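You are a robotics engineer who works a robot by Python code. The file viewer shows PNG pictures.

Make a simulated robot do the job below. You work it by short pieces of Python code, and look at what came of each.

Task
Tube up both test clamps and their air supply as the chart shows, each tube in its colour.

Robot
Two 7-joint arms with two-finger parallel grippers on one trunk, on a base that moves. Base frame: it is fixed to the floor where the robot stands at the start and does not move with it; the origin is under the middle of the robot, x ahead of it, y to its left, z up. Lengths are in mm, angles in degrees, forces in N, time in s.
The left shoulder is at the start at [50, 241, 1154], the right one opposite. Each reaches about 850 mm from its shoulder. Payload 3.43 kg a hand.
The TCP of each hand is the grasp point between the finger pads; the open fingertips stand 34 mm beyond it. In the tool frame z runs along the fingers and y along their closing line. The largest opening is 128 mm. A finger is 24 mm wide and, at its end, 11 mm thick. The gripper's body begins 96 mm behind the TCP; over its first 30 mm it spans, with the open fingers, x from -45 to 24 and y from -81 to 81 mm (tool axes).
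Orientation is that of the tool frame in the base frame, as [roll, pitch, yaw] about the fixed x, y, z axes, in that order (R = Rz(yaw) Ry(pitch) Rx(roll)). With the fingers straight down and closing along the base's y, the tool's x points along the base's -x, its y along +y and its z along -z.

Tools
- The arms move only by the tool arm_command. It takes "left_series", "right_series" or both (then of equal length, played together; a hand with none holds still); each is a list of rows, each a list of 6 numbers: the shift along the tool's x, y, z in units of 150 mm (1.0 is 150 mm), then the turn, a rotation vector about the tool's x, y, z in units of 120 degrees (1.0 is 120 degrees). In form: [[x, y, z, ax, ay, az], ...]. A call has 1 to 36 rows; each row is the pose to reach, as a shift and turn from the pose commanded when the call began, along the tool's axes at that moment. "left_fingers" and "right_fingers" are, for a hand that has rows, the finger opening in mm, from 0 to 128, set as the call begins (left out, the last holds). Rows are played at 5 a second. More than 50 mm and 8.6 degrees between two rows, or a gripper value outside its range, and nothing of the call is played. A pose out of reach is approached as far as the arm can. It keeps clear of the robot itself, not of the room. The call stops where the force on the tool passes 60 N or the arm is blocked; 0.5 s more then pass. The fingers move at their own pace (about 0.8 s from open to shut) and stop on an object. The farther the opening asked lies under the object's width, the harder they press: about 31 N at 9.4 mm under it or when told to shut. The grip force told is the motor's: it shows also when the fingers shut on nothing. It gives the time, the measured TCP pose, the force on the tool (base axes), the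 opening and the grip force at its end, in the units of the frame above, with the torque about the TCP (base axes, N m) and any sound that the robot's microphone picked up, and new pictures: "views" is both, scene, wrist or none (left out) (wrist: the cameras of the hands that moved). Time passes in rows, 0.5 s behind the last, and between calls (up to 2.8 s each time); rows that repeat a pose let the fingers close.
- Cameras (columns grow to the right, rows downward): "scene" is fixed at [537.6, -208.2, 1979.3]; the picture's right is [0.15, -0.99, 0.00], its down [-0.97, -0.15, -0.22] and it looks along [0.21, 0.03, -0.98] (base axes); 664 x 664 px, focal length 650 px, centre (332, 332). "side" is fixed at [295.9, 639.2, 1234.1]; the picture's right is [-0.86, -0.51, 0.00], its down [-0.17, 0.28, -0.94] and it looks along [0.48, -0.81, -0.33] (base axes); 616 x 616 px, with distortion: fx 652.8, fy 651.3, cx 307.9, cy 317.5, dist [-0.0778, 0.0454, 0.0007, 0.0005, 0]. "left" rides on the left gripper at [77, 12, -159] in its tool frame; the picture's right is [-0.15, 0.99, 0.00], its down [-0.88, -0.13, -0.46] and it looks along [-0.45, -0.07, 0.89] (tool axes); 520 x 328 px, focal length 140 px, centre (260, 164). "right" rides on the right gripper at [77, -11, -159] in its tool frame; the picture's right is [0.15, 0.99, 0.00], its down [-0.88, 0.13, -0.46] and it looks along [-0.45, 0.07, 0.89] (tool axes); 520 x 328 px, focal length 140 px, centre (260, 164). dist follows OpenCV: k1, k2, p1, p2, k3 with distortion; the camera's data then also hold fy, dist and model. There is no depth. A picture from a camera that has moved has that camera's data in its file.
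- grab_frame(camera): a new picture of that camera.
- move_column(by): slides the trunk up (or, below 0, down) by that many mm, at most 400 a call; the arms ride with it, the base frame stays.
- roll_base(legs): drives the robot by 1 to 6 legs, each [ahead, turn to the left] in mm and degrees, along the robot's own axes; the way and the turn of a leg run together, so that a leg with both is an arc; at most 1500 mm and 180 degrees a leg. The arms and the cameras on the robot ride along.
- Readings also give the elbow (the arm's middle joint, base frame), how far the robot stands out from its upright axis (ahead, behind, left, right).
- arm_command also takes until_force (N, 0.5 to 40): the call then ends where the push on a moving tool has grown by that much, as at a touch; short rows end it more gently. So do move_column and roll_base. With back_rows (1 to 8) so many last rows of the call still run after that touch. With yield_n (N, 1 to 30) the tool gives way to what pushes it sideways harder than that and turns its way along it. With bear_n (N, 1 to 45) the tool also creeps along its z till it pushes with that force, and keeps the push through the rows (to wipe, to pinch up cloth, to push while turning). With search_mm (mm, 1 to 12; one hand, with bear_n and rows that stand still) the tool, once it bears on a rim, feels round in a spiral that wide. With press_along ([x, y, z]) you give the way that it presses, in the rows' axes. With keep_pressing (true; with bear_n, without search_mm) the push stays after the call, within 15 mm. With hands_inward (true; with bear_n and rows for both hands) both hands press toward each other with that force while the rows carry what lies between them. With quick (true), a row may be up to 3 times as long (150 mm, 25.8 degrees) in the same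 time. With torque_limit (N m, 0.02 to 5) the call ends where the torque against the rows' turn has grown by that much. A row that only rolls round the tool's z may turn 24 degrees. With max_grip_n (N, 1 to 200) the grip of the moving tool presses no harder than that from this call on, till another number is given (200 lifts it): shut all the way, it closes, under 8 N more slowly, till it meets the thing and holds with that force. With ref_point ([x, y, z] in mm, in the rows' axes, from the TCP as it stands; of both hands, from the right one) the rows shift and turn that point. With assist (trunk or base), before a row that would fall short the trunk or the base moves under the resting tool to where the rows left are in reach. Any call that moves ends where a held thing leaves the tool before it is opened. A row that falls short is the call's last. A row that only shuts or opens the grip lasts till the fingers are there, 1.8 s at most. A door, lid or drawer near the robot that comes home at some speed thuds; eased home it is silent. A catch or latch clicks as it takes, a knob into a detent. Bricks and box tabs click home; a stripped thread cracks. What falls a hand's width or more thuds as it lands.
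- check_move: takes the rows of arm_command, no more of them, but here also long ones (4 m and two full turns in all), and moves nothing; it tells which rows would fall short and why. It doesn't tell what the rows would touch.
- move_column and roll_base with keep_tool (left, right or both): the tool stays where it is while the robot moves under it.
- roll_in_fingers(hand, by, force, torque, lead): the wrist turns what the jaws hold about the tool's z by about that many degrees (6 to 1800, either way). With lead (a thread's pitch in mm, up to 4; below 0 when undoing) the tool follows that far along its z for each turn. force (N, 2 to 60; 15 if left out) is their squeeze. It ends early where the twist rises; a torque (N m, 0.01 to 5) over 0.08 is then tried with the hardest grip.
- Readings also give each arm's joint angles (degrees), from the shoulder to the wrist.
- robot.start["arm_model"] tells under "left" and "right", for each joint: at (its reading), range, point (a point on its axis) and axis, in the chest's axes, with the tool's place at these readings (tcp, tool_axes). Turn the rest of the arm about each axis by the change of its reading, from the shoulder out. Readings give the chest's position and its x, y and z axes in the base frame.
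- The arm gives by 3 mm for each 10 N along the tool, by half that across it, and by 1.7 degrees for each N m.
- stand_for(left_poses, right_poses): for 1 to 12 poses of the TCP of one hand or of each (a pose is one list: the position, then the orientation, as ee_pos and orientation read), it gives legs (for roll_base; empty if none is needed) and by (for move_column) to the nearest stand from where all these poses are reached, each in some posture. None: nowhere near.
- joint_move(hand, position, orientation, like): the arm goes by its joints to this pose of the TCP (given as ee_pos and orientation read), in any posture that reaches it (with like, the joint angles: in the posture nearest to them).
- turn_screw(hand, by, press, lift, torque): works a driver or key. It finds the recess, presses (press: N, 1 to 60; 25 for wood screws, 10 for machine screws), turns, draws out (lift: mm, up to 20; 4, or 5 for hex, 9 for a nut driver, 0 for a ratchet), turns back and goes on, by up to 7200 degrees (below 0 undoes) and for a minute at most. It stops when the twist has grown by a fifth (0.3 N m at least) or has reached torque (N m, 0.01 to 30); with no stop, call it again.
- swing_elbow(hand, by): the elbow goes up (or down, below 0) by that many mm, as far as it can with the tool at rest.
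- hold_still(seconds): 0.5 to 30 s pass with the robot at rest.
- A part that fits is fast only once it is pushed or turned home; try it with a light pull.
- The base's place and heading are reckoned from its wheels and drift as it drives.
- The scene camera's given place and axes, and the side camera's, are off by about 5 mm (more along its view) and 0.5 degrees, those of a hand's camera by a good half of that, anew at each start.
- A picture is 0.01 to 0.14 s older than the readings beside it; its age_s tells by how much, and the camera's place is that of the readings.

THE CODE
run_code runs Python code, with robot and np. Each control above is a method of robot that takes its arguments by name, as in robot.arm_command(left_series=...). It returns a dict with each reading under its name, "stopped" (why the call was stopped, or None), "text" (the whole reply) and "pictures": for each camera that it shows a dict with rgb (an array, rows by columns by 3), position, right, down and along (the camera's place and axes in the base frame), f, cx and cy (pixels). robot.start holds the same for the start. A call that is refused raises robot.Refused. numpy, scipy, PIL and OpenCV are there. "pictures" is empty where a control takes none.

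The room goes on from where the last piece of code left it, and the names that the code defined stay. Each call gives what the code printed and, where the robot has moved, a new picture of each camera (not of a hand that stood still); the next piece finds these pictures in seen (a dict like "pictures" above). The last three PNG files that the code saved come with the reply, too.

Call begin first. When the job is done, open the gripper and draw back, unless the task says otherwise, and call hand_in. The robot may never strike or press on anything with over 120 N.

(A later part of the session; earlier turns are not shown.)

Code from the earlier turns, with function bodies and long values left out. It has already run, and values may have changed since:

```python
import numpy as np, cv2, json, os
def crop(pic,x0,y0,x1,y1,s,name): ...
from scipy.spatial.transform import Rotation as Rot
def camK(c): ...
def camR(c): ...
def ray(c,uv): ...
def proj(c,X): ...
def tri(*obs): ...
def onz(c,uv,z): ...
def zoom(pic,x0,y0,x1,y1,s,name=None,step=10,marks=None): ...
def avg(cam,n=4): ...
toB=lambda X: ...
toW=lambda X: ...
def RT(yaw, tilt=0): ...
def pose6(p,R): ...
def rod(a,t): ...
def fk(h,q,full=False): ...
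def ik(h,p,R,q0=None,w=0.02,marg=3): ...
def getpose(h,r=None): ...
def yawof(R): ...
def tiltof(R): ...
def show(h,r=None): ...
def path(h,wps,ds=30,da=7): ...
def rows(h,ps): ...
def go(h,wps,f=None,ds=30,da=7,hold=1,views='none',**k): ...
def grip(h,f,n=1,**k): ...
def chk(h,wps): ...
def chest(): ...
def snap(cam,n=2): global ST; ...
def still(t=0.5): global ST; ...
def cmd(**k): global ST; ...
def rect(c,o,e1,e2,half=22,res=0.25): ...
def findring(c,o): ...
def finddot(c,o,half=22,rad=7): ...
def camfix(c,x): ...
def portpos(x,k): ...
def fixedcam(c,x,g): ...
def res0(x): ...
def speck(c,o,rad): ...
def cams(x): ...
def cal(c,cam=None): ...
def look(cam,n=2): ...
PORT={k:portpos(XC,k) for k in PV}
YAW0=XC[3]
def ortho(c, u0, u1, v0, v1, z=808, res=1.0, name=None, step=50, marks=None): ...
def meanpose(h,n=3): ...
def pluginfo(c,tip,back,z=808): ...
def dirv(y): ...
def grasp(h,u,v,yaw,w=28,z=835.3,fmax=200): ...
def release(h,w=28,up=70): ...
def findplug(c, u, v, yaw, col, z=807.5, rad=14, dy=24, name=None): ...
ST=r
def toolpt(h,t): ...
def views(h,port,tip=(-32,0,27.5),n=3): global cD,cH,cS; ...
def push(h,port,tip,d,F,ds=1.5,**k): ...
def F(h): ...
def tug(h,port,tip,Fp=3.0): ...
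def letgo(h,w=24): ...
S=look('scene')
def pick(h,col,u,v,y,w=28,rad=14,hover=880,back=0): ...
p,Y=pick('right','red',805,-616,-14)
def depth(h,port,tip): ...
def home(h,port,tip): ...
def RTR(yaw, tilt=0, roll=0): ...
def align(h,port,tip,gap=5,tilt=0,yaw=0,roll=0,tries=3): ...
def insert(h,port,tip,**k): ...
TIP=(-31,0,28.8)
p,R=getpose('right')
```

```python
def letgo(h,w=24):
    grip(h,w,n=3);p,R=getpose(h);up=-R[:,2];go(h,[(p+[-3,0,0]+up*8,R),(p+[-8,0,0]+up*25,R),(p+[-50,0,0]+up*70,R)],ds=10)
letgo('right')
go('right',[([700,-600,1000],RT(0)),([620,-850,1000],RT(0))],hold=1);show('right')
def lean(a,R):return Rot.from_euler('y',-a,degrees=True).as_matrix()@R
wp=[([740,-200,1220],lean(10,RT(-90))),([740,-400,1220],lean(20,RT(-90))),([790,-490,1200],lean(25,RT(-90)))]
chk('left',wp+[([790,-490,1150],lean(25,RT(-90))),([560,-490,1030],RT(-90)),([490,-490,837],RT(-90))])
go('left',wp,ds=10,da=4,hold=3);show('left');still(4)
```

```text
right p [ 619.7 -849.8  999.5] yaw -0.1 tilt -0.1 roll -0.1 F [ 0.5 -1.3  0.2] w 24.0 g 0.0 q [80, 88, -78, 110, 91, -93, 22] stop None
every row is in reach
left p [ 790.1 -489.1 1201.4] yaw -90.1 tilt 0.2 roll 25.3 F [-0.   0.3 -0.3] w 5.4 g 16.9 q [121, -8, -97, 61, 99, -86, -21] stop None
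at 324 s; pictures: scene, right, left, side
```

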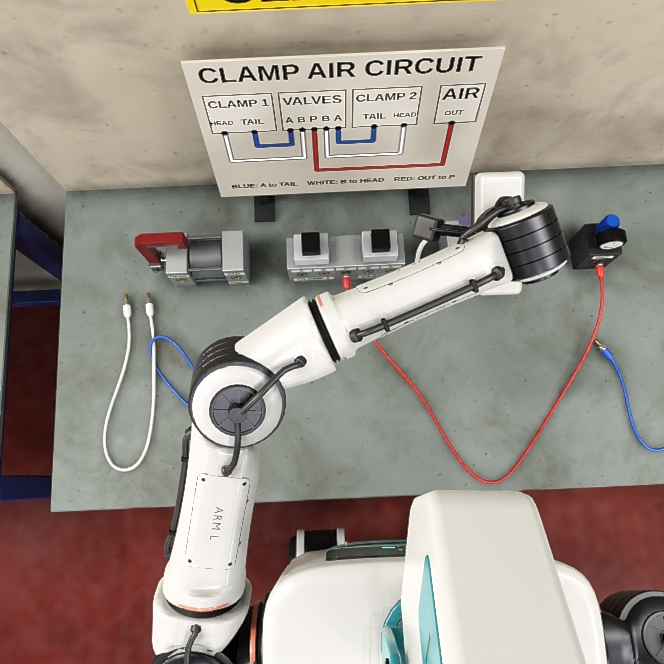

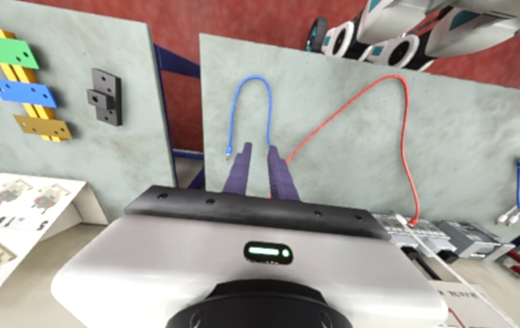

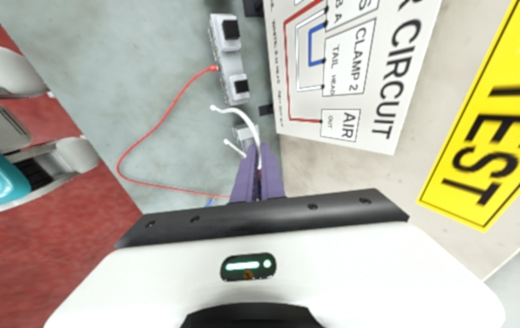

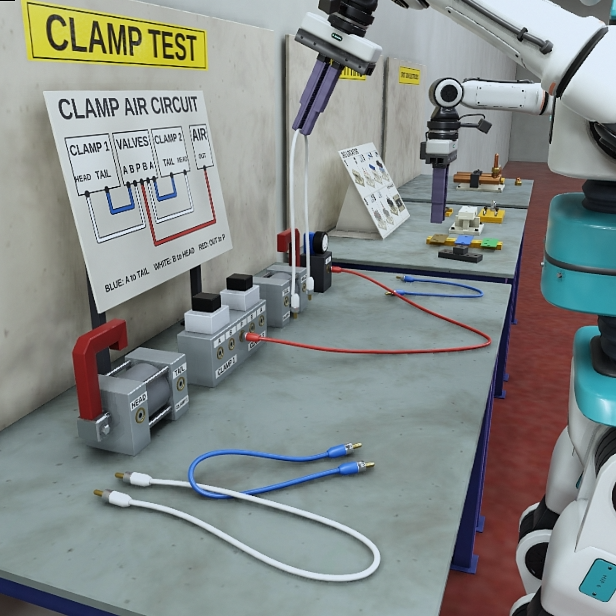

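```python
def at_tip(pt,R):return np.array(pt,float)-R@np.array([0,0,31.])
wp=[]
for a,ln,v in [(0,25,-495),(8,22,-497),(20,15,-500),(35,8,-505),(50,0,-510),(65,-5,-515),(78,-10,-520),(90,-10,-520)]:
    rr=333 if a<60 else 333-(a-60)*.3
    R=lean(ln,RT(-90));pt=[812-rr*np.sin(np.radians(a)),v,(808 if a>80 else 800)+rr*np.cos(np.radians(a))];wp.append((at_tip(pt,R),R))
print([w[0].round() for w in wp]);chk('left',wp)
go('left',wp[:5],ds=12,da=4,hold=2);show('left')
```

```text
[array([ 799., -495., 1161.]), array([ 754., -497., 1159.]), array([ 690., -500., 1143.]), array([ 617., -505., 1103.]), array([ 557., -510., 1045.]), array([ 514., -515.,  971.]), array([ 497., -520.,  899.]), array([ 493., -520.,  839.])]
every row is in reach
left p [ 556.1 -506.7 1045.6] yaw -90.0 tilt -0.0 roll -0.4 F [ 0.3 -0.7  0.5] w 5.4 g 16.3 q [112, -8, -96, 95, 111, -79, 10] stop None
at 333 s; pictures: scene, left, side
```

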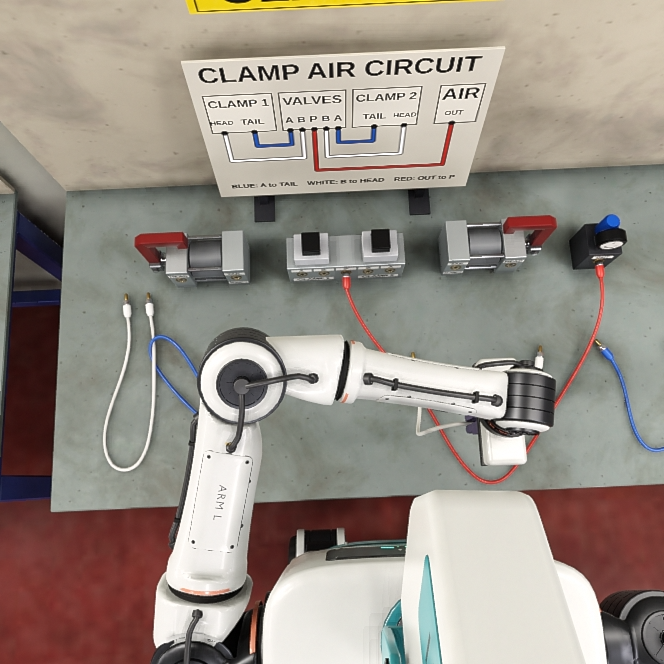

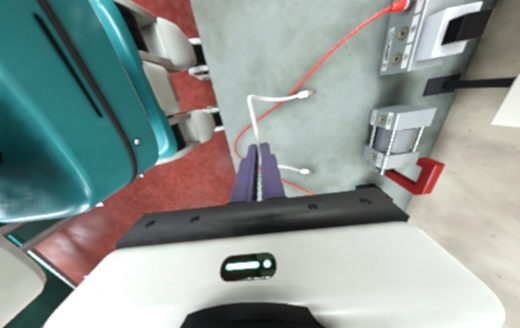

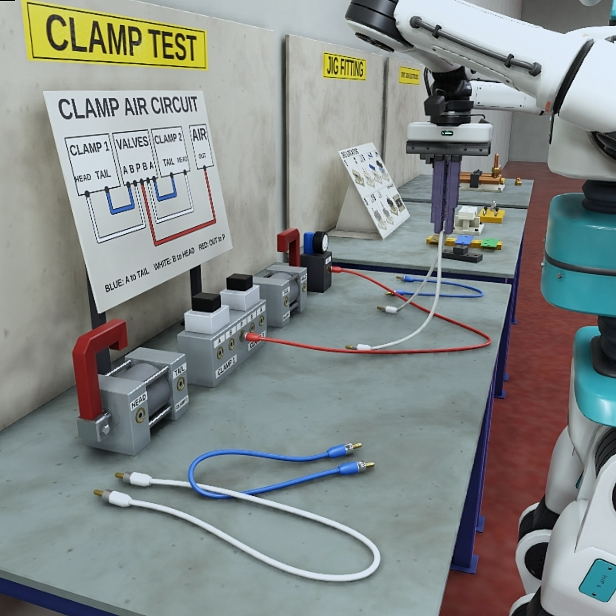

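```python
wp=[([530,-515,970],lean(-5,RT(-90))),([515,-520,900],lean(-8,RT(-90))),([510,-520,848],lean(-8,RT(-90)))]
go('left',wp,ds=10,da=4,hold=2,until_force=5);show('left')
c=look('left');ortho(c,430,900,-800,-300,805,0.6,'a.png',marks=[toolpt('left',(0,0,34))])
```

```text
left p [ 509.4 -521.1  849.2] yaw -89.9 tilt 0.2 roll -7.8 F [-0.6  0.1 -0.7] w 5.4 g 16.1 q [88, -16, -115, 89, 97, -64, 13] stop None
at 341 s; pictures: scene, left, side, a.png
```

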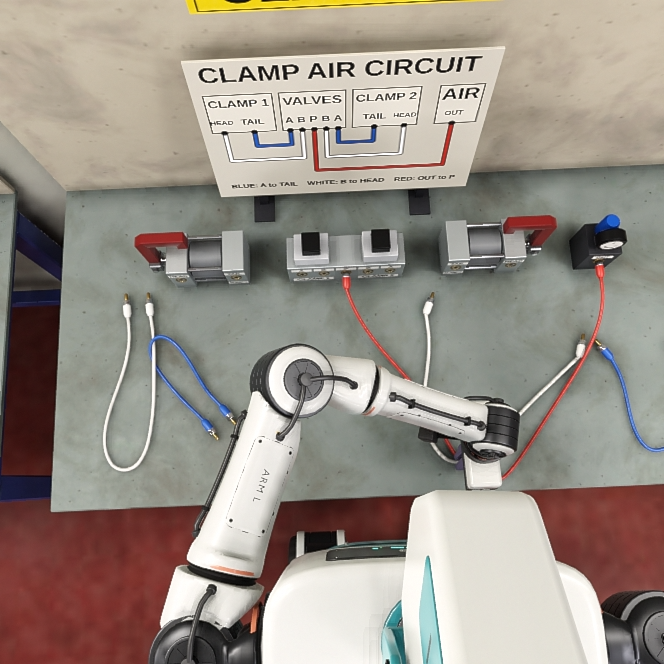

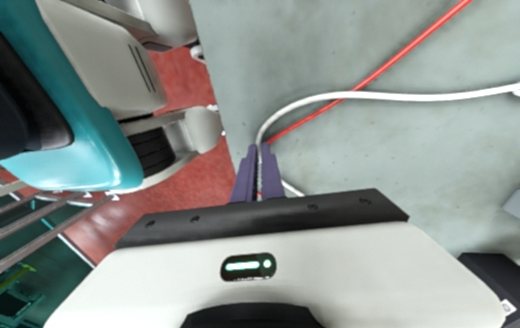

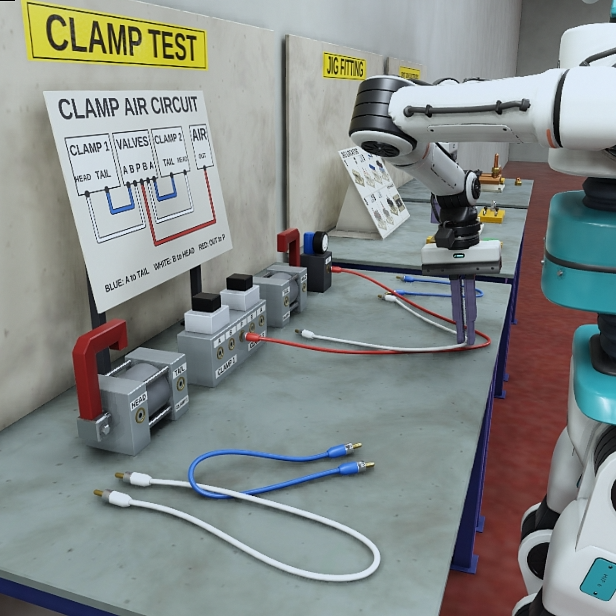

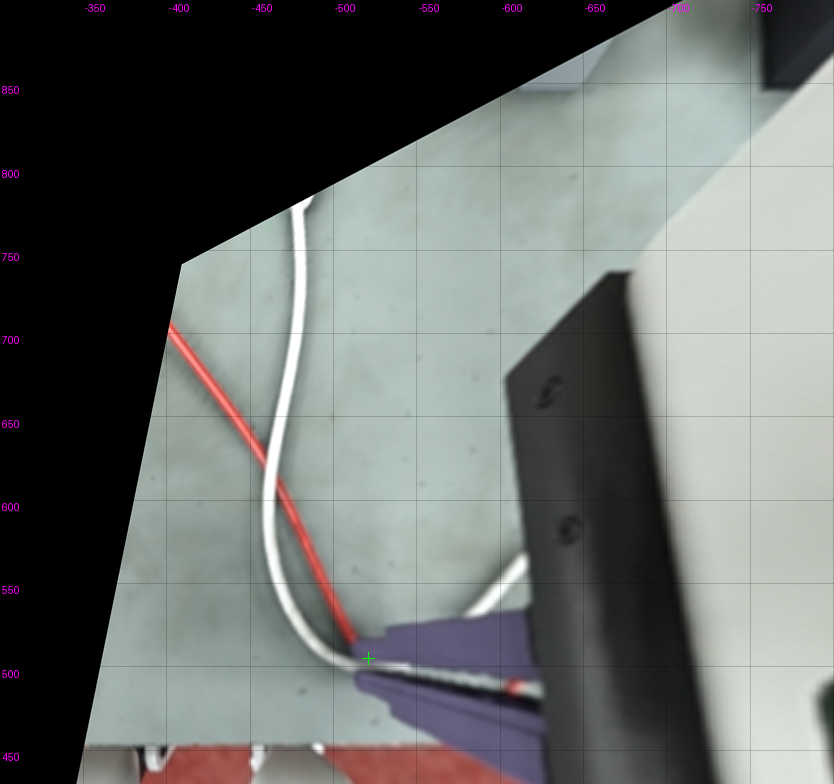

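```python
go('left',[([505,-475,846],lean(-8,RT(-90))),([505,-472,840],lean(-8,RT(-90)))],ds=6,hold=1,until_force=4);show('left')
grip('left',26,n=3)
go('left',[([515,-470,900],lean(-8,RT(-90))),([600,-250,1000],RT(-50)),([640,60,1060],RT(0))],hold=1);show('left')
S=look('scene');ortho(S,430,900,-900,-200,807.5,0.6,'a.png')
```

```text
left p [ 504.2 -472.   839.4] yaw -90.3 tilt -0.2 roll -7.7 F [ 0.3  1.  -0.1] w 5.4 g 16.1 q [89, -9, -117, 99, 93, -61, 16] stop None
left p [ 640.8   60.5 1060.1] yaw 0.0 tilt -0.0 roll -0.0 F [ 0.4  0.7 -0.3] w 25.6 g 0.2 q [127, 83, -116, 106, 97, -99, 23] stop None
at 351 s; pictures: scene, left, side, a.png
```

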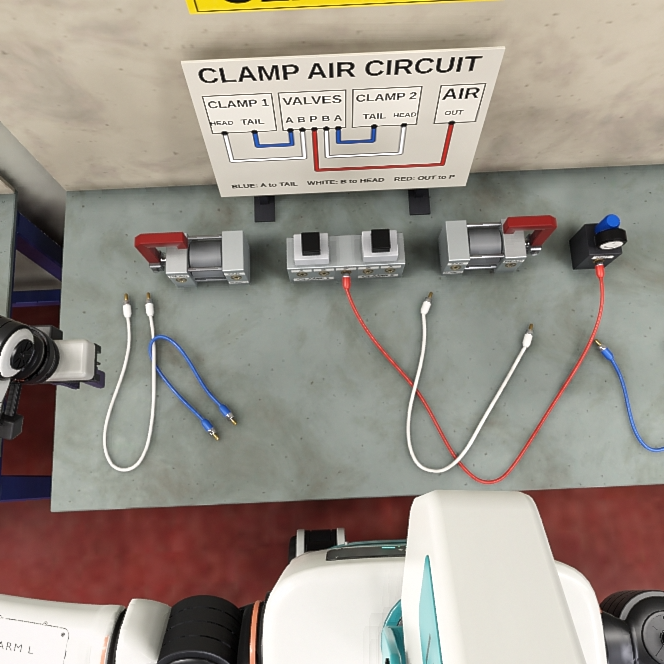

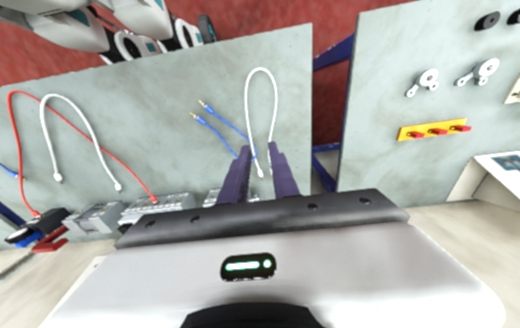

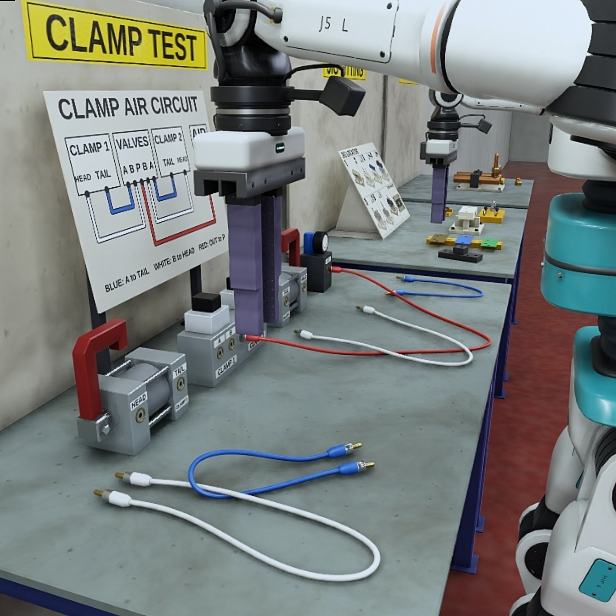

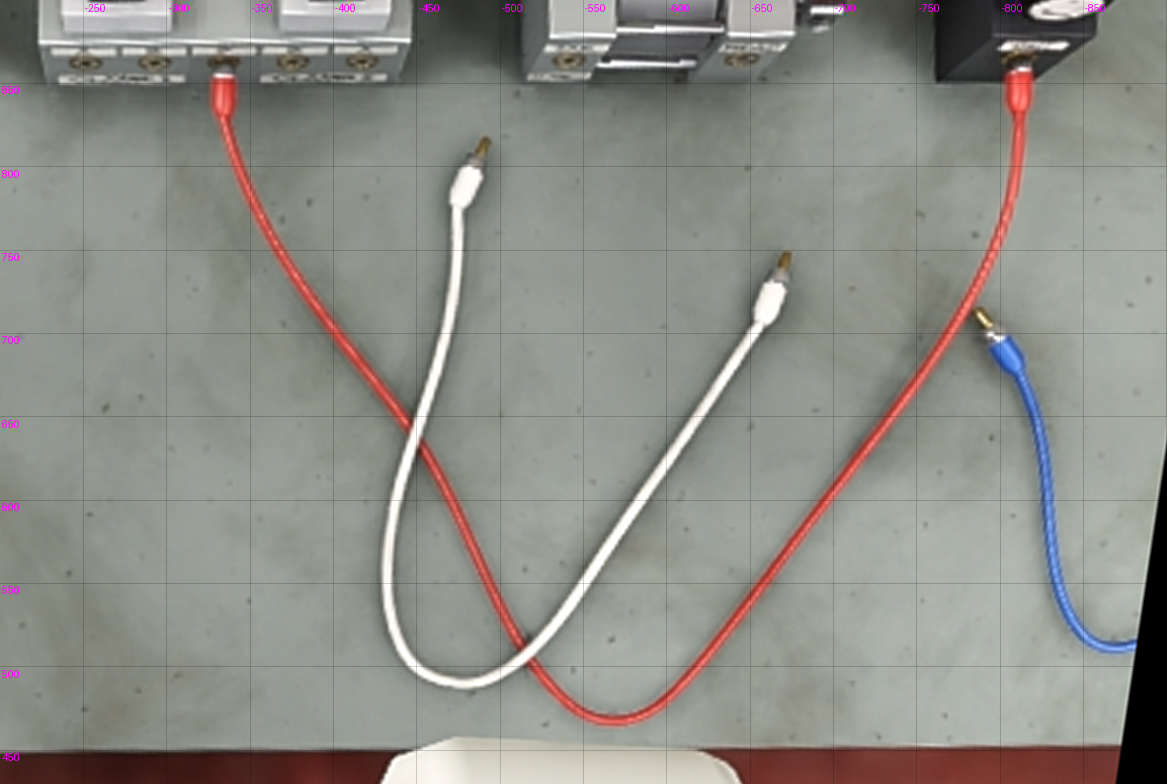

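```python
go('left',([740,-20,1220],RT(-60)));show('left')
go('right',([700,-600,960],RT(-10)))
p,Y=pick('right','white',787,-479,-24)
go('right',[(p+[-5,0,25],RT(Y)),([780,-440,882],RT(0)),([792,-373,879],RT(YAW0))],ds=12,hold=3);show('right')
views('right','B2',(-32,0,28))
```

```text
left p [ 738.9  -20.  1220.9] yaw -59.9 tilt -0.1 roll 0.1 F [-1.1 -0.1 -0.9] w 25.6 g 0.1 q [130, 50, -109, 75, 111, -109, -36] stop None
plug 789.0 -479.5 yaw -24 score 1997
plug 789.0 -479.5 yaw -24 score 1818
right p [ 789.  -478.5  833.9] yaw -23.6 tilt 0.4 roll -0.3 F [ 0.4 -0.7  0. ] w 28.2 g 0.1 q [70, 16, -86, 68, 72, -82, 76] stop None
right p [ 789.  -478.5  833.9] yaw -23.6 tilt 0.4 roll -0.3 F [-0.1  1.   0.3] w 12.7 g 30.9 q [70, 16, -86, 68, 72, -82, 76] stop None
right p [ 792.  -373.5  880.6] yaw 0.2 tilt 0.2 roll 0.5 F [ 0.3 -0.3  0. ] w 12.7 g 31.4 q [76, 0, -87, 56, 76, -84, 56] stop None
right pred tip [257.1 171.2] port [255.  183.2]
side pred tip [265.  327.9] port [251.6 327.6]
scene pred tip [368.4 283.8] port [367.6 271. ]
at 366 s; pictures: scene, right, left, side, c.png, a.png
```

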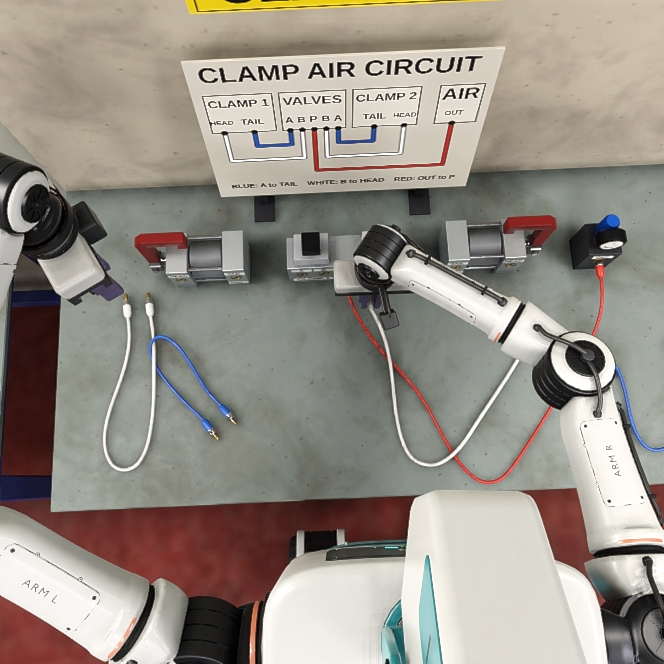

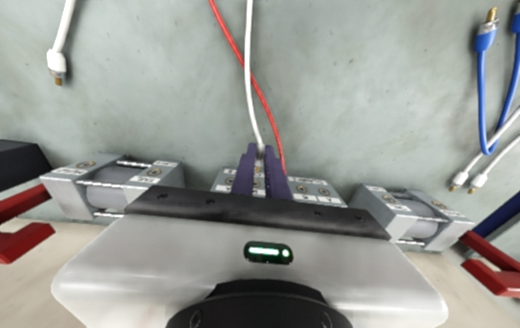

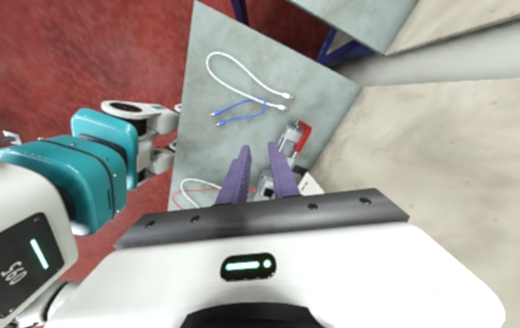

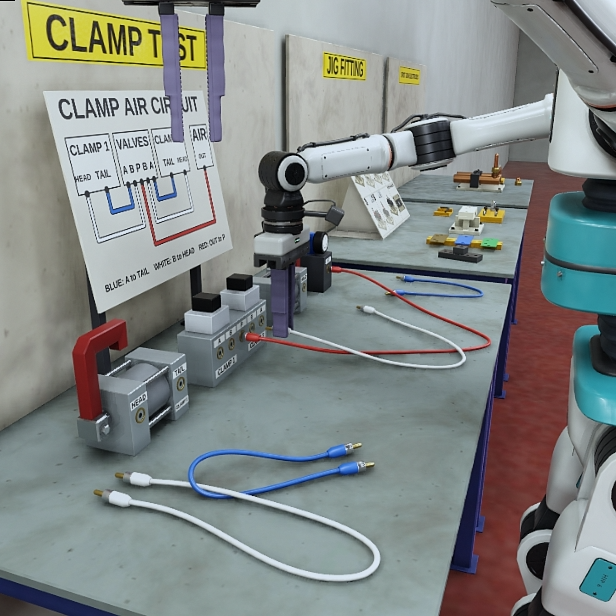

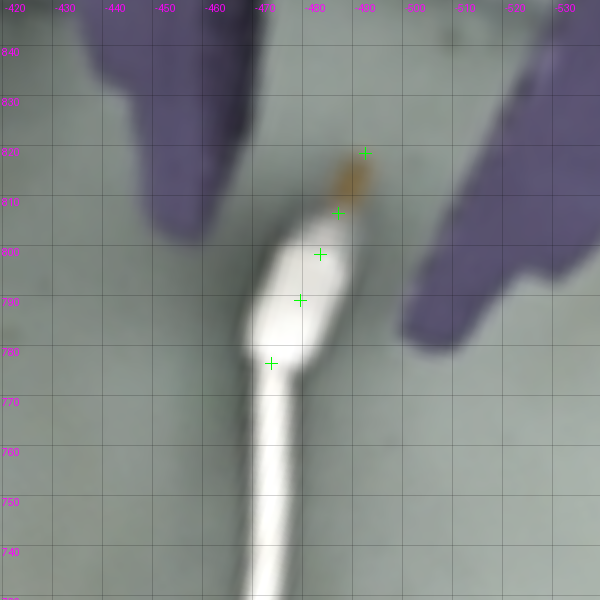

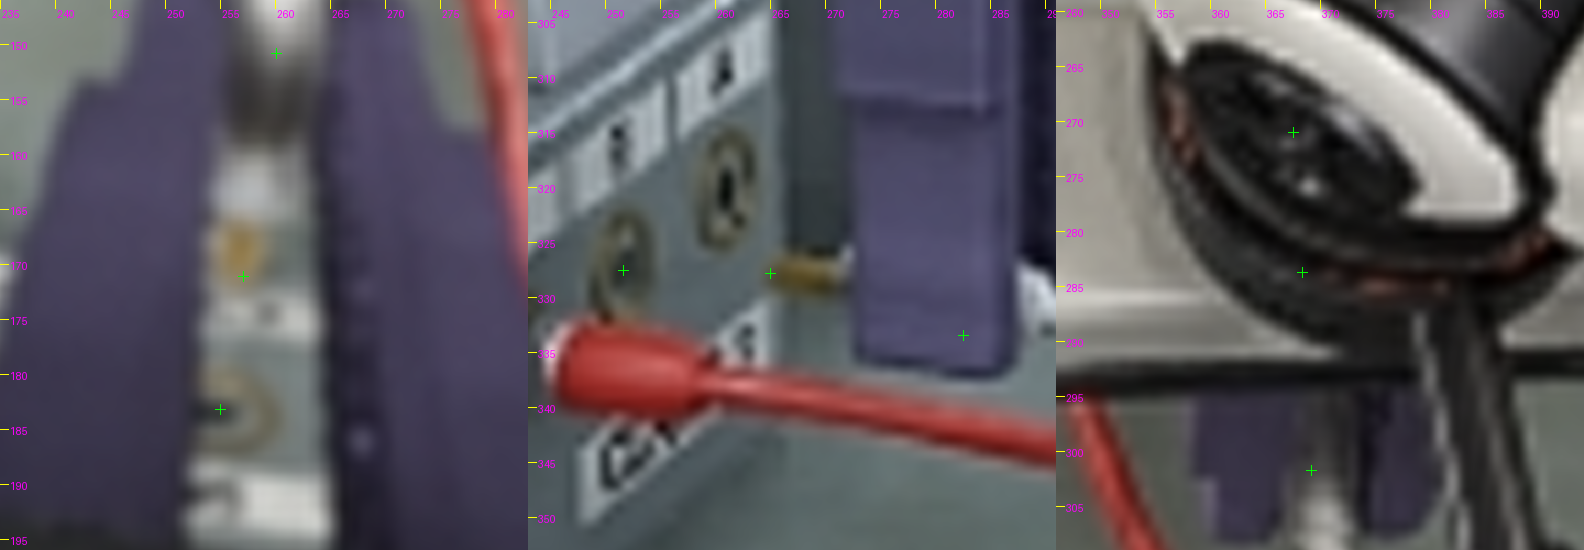

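```python
TIP=(-32,0,27.8)
p,R=getpose('right');chk('right',(p+[48,0,0],R))
ok=insert('right','B2',TIP)
views('right','B2',TIP)
```

```text
every row is in reach
align err [ 1.5 -2.4  2.7]
right p [ 814.8 -375.9  880.7] yaw 0.8 tilt -0.3 roll 0.0 F [0.2 0.7 0.4] w 12.7 g 31.1 q [76, -4, -86, 45, 77, -84, 48] stop None
  >> ["stopped in row 9 (right hand): the force on the tool changed by as much as was asked; the commanded pose now lies on the row's line, as far along as the tool got"]
tip-port [ 0.2 -0.3  1.7]
right p [ 817.6 -373.8  879.8] yaw 0.8 tilt -0.5 roll -0.1 F [-1.  -0.9  0.6] w 12.7 g 30.8 q [77, -6, -86, 41, 77, -84, 46] stop stopped in row 9 (right hand): the force on the tool changed by as much as was asked; the commanded pose now lies on the row's line, as far along as the tool got
ON RIM
right pred tip [256.7 170.1] port [257.  169.5]
side pred tip [251.6 326.6] port [251.6 327.6]
scene pred tip [367.8 270.6] port [367.6 271. ]
at 372 s; pictures: scene, right, side, a.png
```

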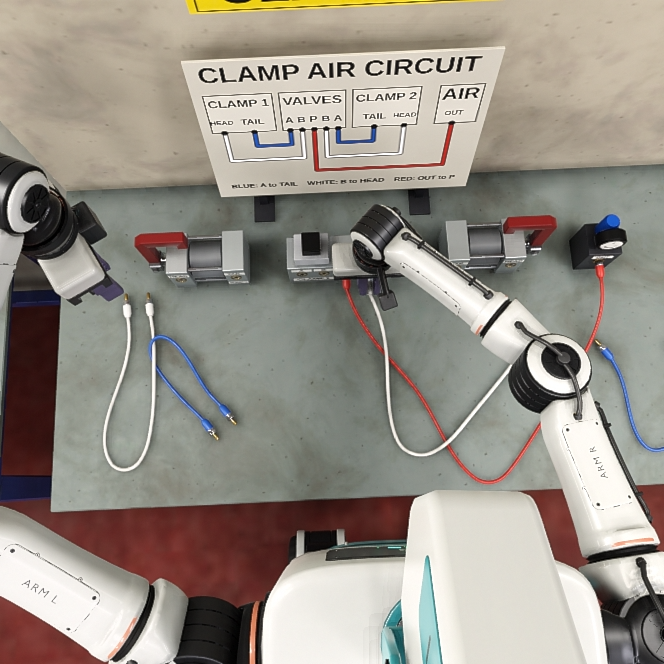

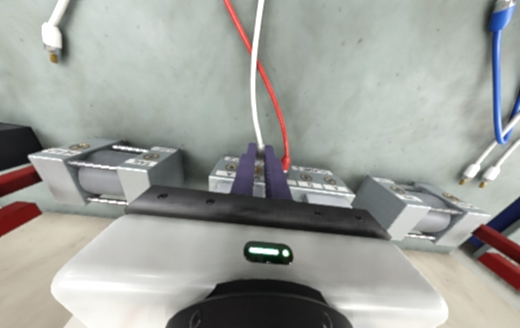

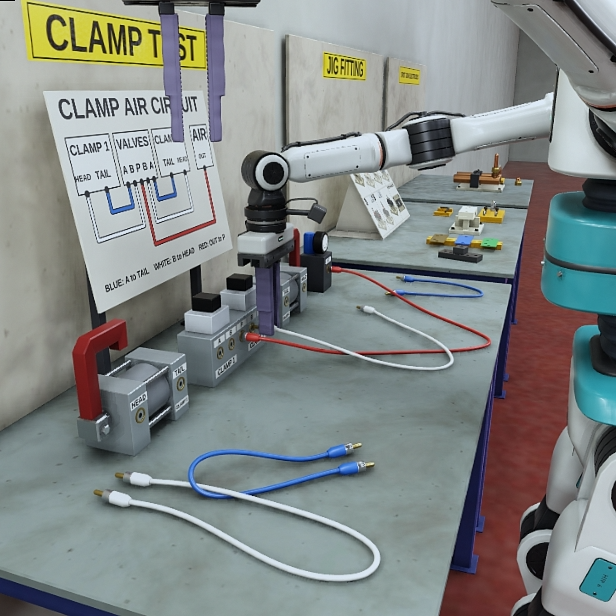

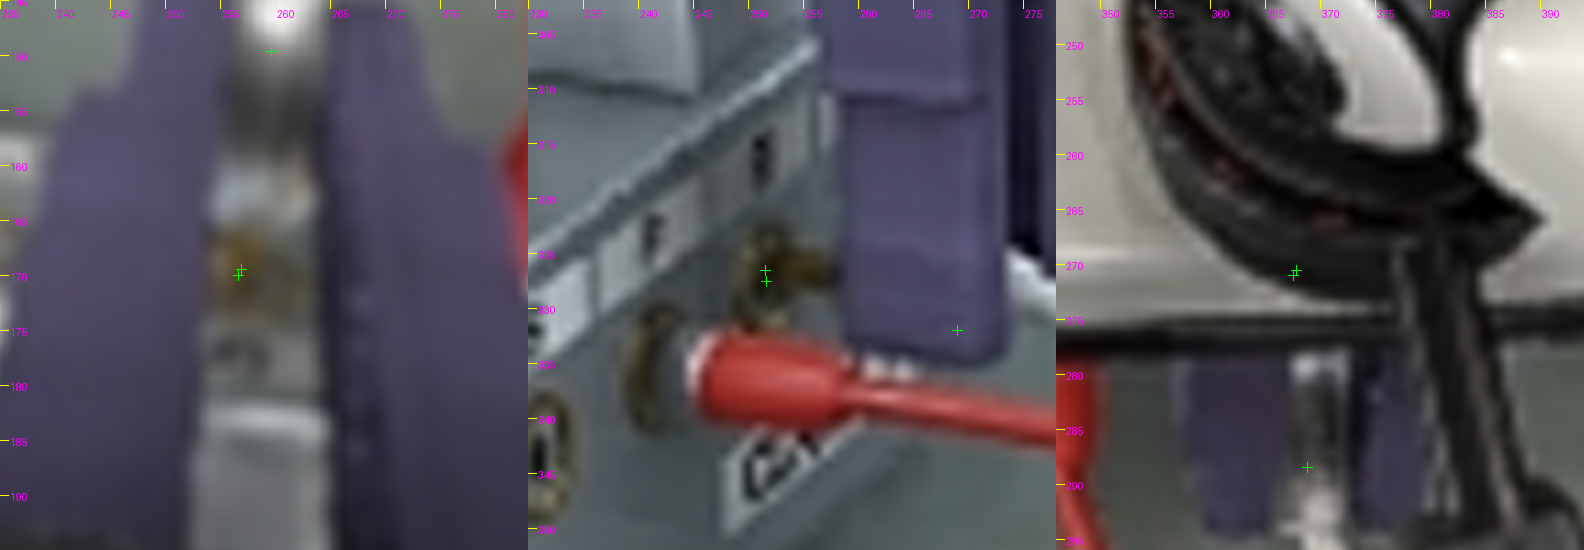

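```python
def align(h,port,tip,gap=5,tilt=0,yaw=0,roll=0,tries=5):
    R=RTR(YAW0+yaw,tilt,roll);T=PORT[port]-dirv(YAW0)*gap;p=T-R@np.array(tip,float)
    go(h,(p,R),ds=5,da=3,hold=3)
    for i in range(tries):
        e=toolpt(h,tip)-T
        if np.hypot(e[1],e[2])<0.9:break
        p0,R0=getpose(h);go(h,(p0-0.6*e,R0),hold=3)
    print('align err',(toolpt(h,tip)-T).round(1),i);show(h)
TIP=(-32,0,27.6)
ok=insert('right','B2',TIP)
views('right','B2',TIP)
```

```text
align err [1.4 0.2 0. ] 0
right p [ 814.4 -373.1  877.5] yaw 0.4 tilt 0.3 roll -0.2 F [-0.1 -0.5  0. ] w 12.7 g 31.0 q [76, -4, -86, 45, 76, -84, 49] stop None
  >> ["stopped in row 15 (right hand): the force on the tool changed by as much as was asked; the commanded pose now lies on the row's line, as far along as the tool got"]
tip-port [ 7.9 -0.3 -0.5]
right p [ 825.1 -373.6  877.2] yaw 0.5 tilt -0.1 roll 0.0 F [ 0.2 -0.7  0.1] w 12.7 g 30.7 q [76, -7, -85, 38, 77, -84, 45] stop stopped in row 15 (right hand): the force on the tool changed by as much as was asked; the commanded pose now lies on the row's line, as far along as the tool got
  >> ['heard: snap']
tip-port [13.   0.9  0.2]
right p [ 830.4 -372.4  878.1] yaw 0.6 tilt -0.4 roll -0.1 F [-13.   -2.1   1.6] w 12.7 g 30.9 q [77, -10, -85, 31, 77, -83, 41] stop None
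snap True
  depth 13.0 [-4.9  1.4 -1.4]
  depth 13.0 [-2.   3.5 -2.3]
  depth 12.9 [ 3.   3.  -2.5]
holds True
right pred tip [256.7 170.9] port [257.3 163.5]
side pred tip [244.6 326.7] port [251.6 327.6]
scene pred tip [366.8 264.2] port [367.6 271. ]
at 383 s; pictures: scene, right, side, a.png
```

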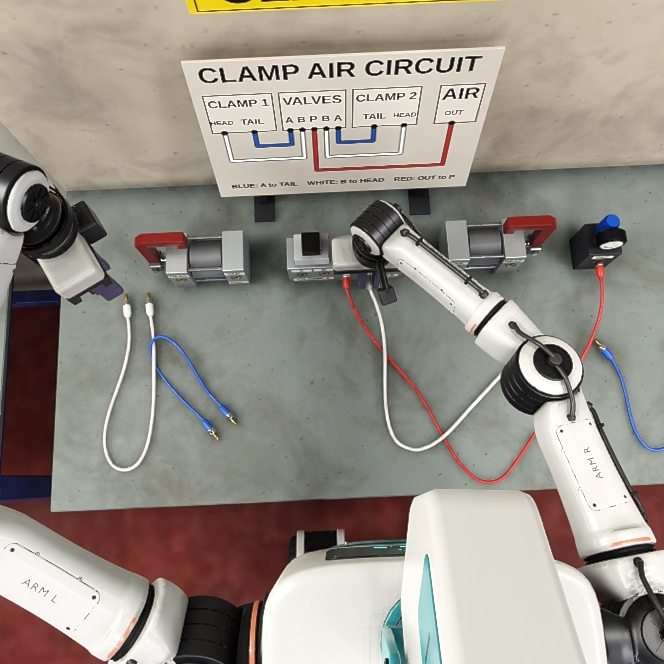

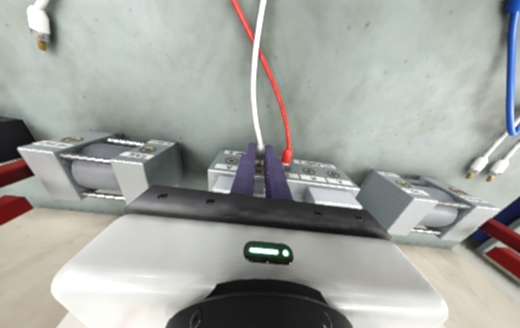

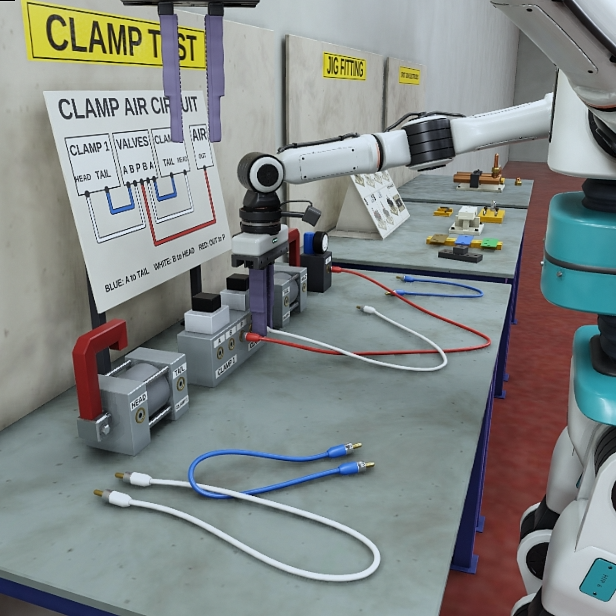

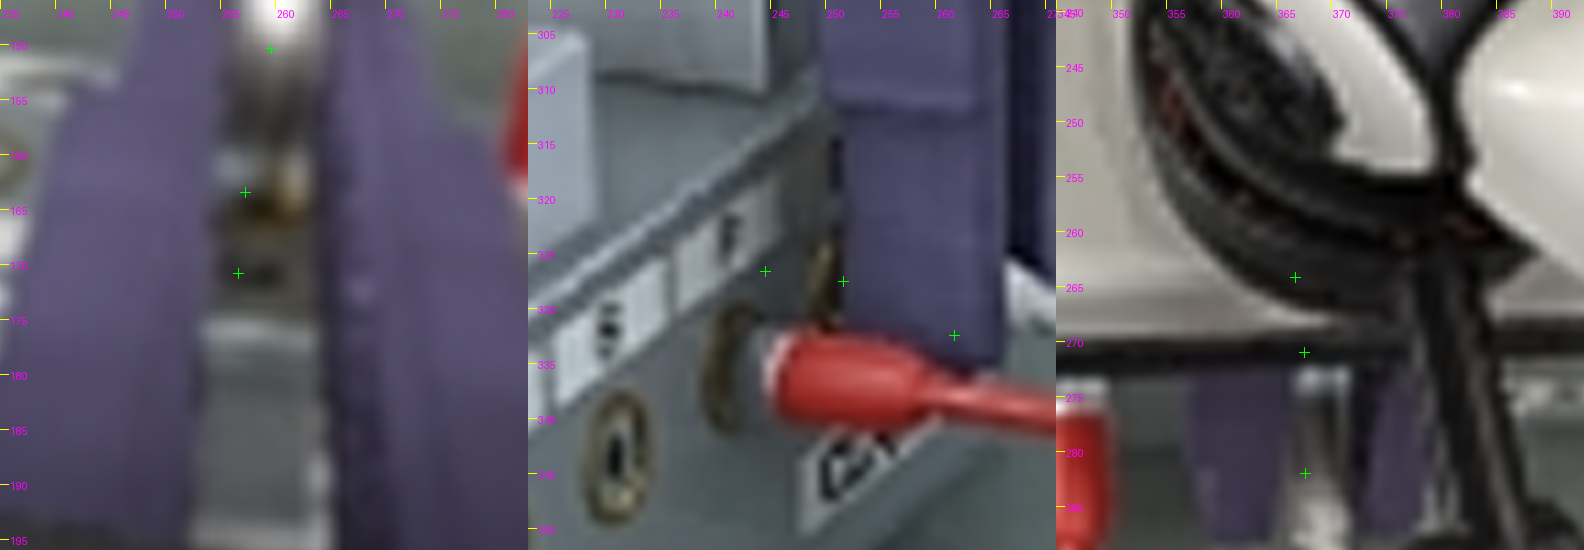

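```python
letgo('right')
go('right',[([700,-600,1000],RT(0)),([620,-850,1000],RT(0))],hold=1)
S=look('scene');ortho(S,430,900,-900,-200,807.5,0.6,'b.png')
p,Y=pick('right','white',720,-662,-18,rad=25)
go('right',[(p+[0,0,25],RT(Y)),([760,-640,880],RT(0)),([795,-633,879],RT(YAW0))],ds=12,hold=3);show('right')
views('right','H2',(-32,0,28))
```

```text
plug 719.5 -663.0 yaw -21 score 2169
plug 719.5 -663.0 yaw -21 score 1937
right p [ 719.  -662.9  834.3] yaw -21.0 tilt -0.2 roll -0.2 F [-0.  -0.1 -0.1] w 27.9 g 0.1 q [64, 50, -83, 95, 73, -79, 66] stop None
right p [ 719.  -663.2  834.1] yaw -21.0 tilt -0.4 roll 0.3 F [-0.2  0.6  0.7] w 13.0 g 31.0 q [64, 51, -82, 95, 73, -79, 66] stop None
right p [ 795.  -634.4  878.5] yaw 0.1 tilt 0.4 roll -0.1 F [-0.1 -0.6 -0.1] w 13.0 g 30.8 q [73, 38, -83, 78, 78, -84, 40] stop None
right pred tip [256.7 171.4] port [255.6 183.6]
side pred tip [314.7 287.6] port [303.7 287. ]
scene pred tip [512.6 276.8] port [510.4 264.5]
at 401 s; pictures: scene, right, side, b.png, c.png, a.png
```

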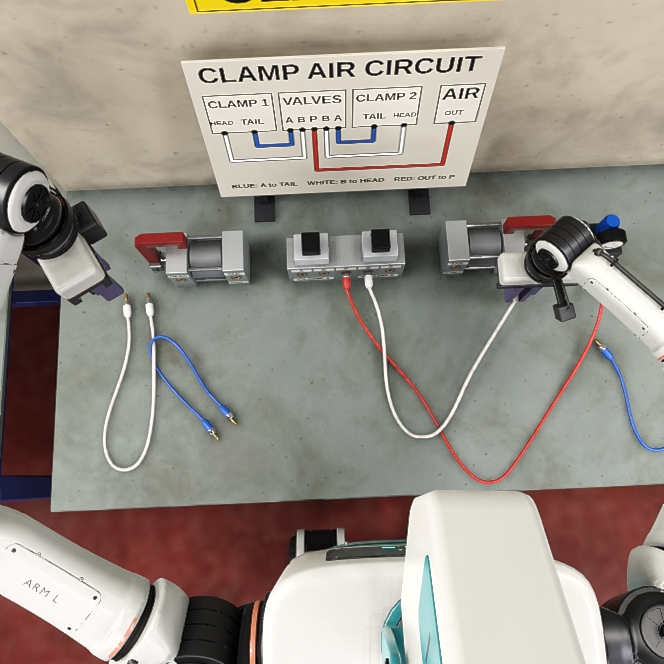

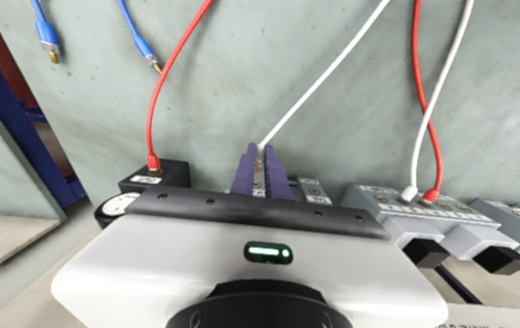

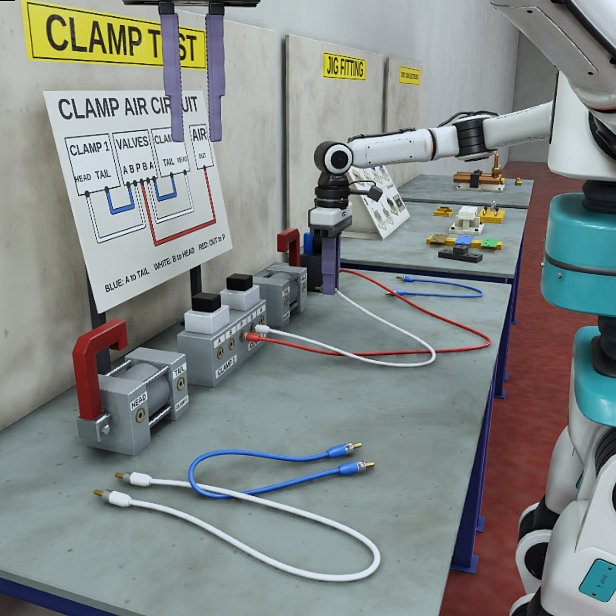

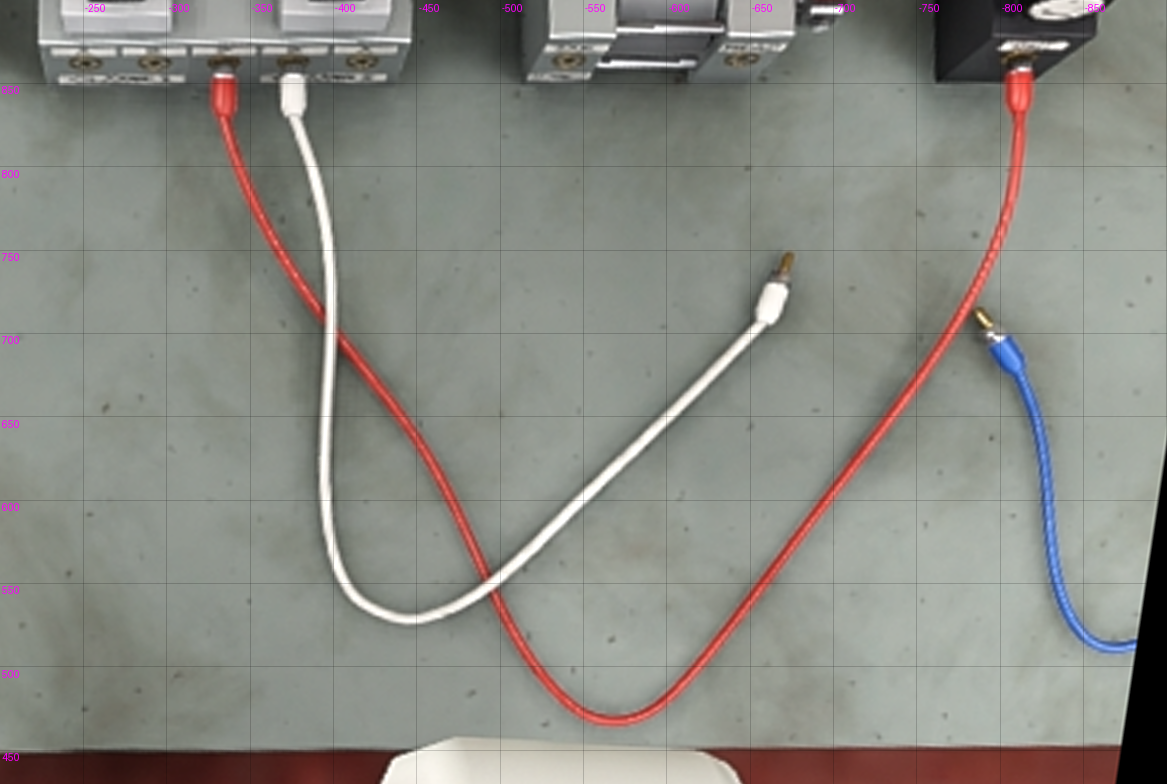

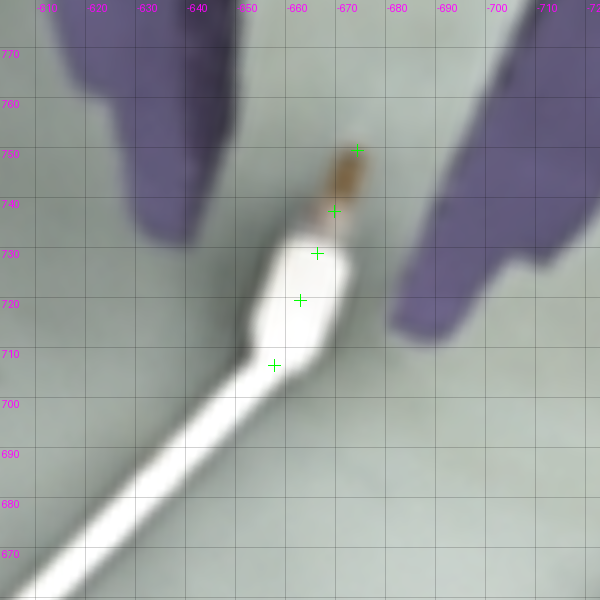

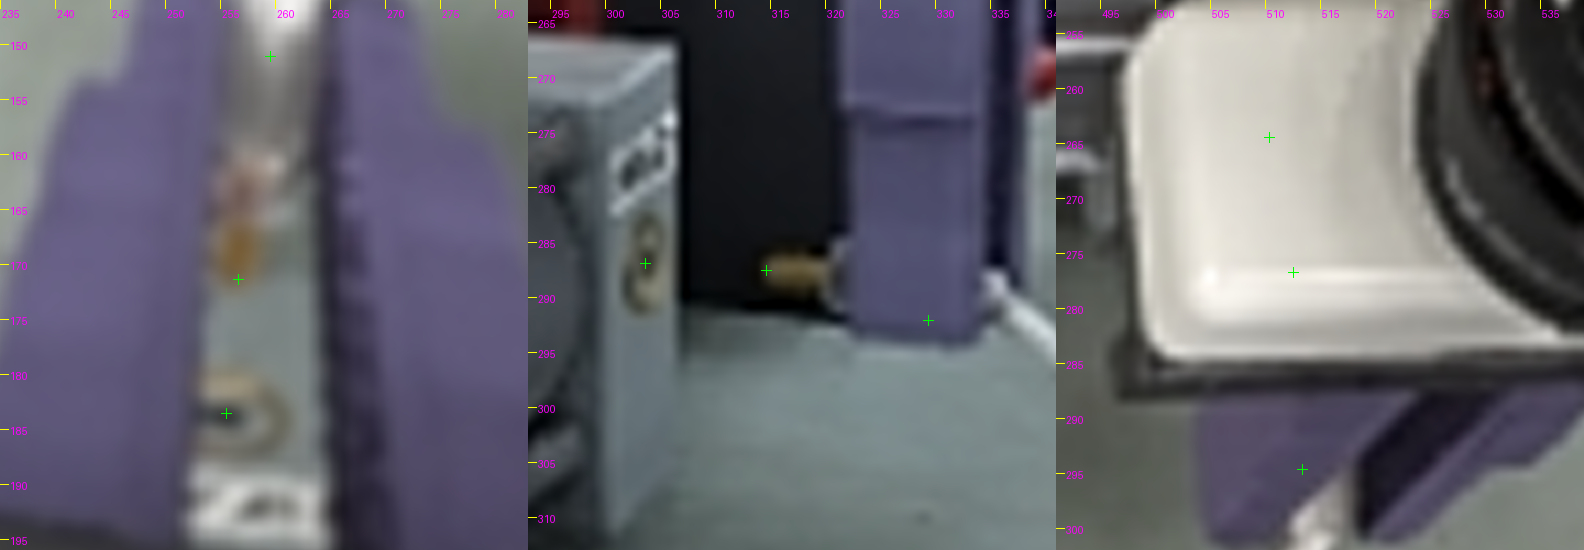

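```python
TIP=(-32,0,27.5)
ok=insert('right','H2',TIP)
views('right','H2',TIP)
zoom(cD,270,190,370,300,8,'b.png')
```

```text
align err [-1.3 -0.6  0.2] 0
right p [ 813.7 -633.9  877.9] yaw 0.4 tilt -0.2 roll -0.1 F [ 0.  -0.4 -0.5] w 13.0 g 30.9 q [74, 34, -82, 71, 78, -84, 36] stop None
  >> ["stopped in row 9 (right hand): the force on the tool changed by as much as was asked; the commanded pose now lies on the row's line, as far along as the tool got"]
tip-port [2.3 0.4 0.8]
right p [ 821.2 -632.7  878.5] yaw 0.1 tilt -0.2 roll -0.1 F [-0.8 -2.3  0.3] w 13.0 g 31.0 q [74, 33, -82, 68, 78, -84, 34] stop stopped in row 9 (right hand): the force on the tool changed by as much as was asked; the commanded pose now lies on the row's line, as far along as the tool got
ON RIM
right pred tip [255.9 171.6] port [255.9 170.1]
side pred tip [302.6 286.5] port [303.7 287. ]
scene pred tip [510.2 263.2] port [510.4 264.5]
at 405 s; pictures: scene, right, side, a.png, b.png
```

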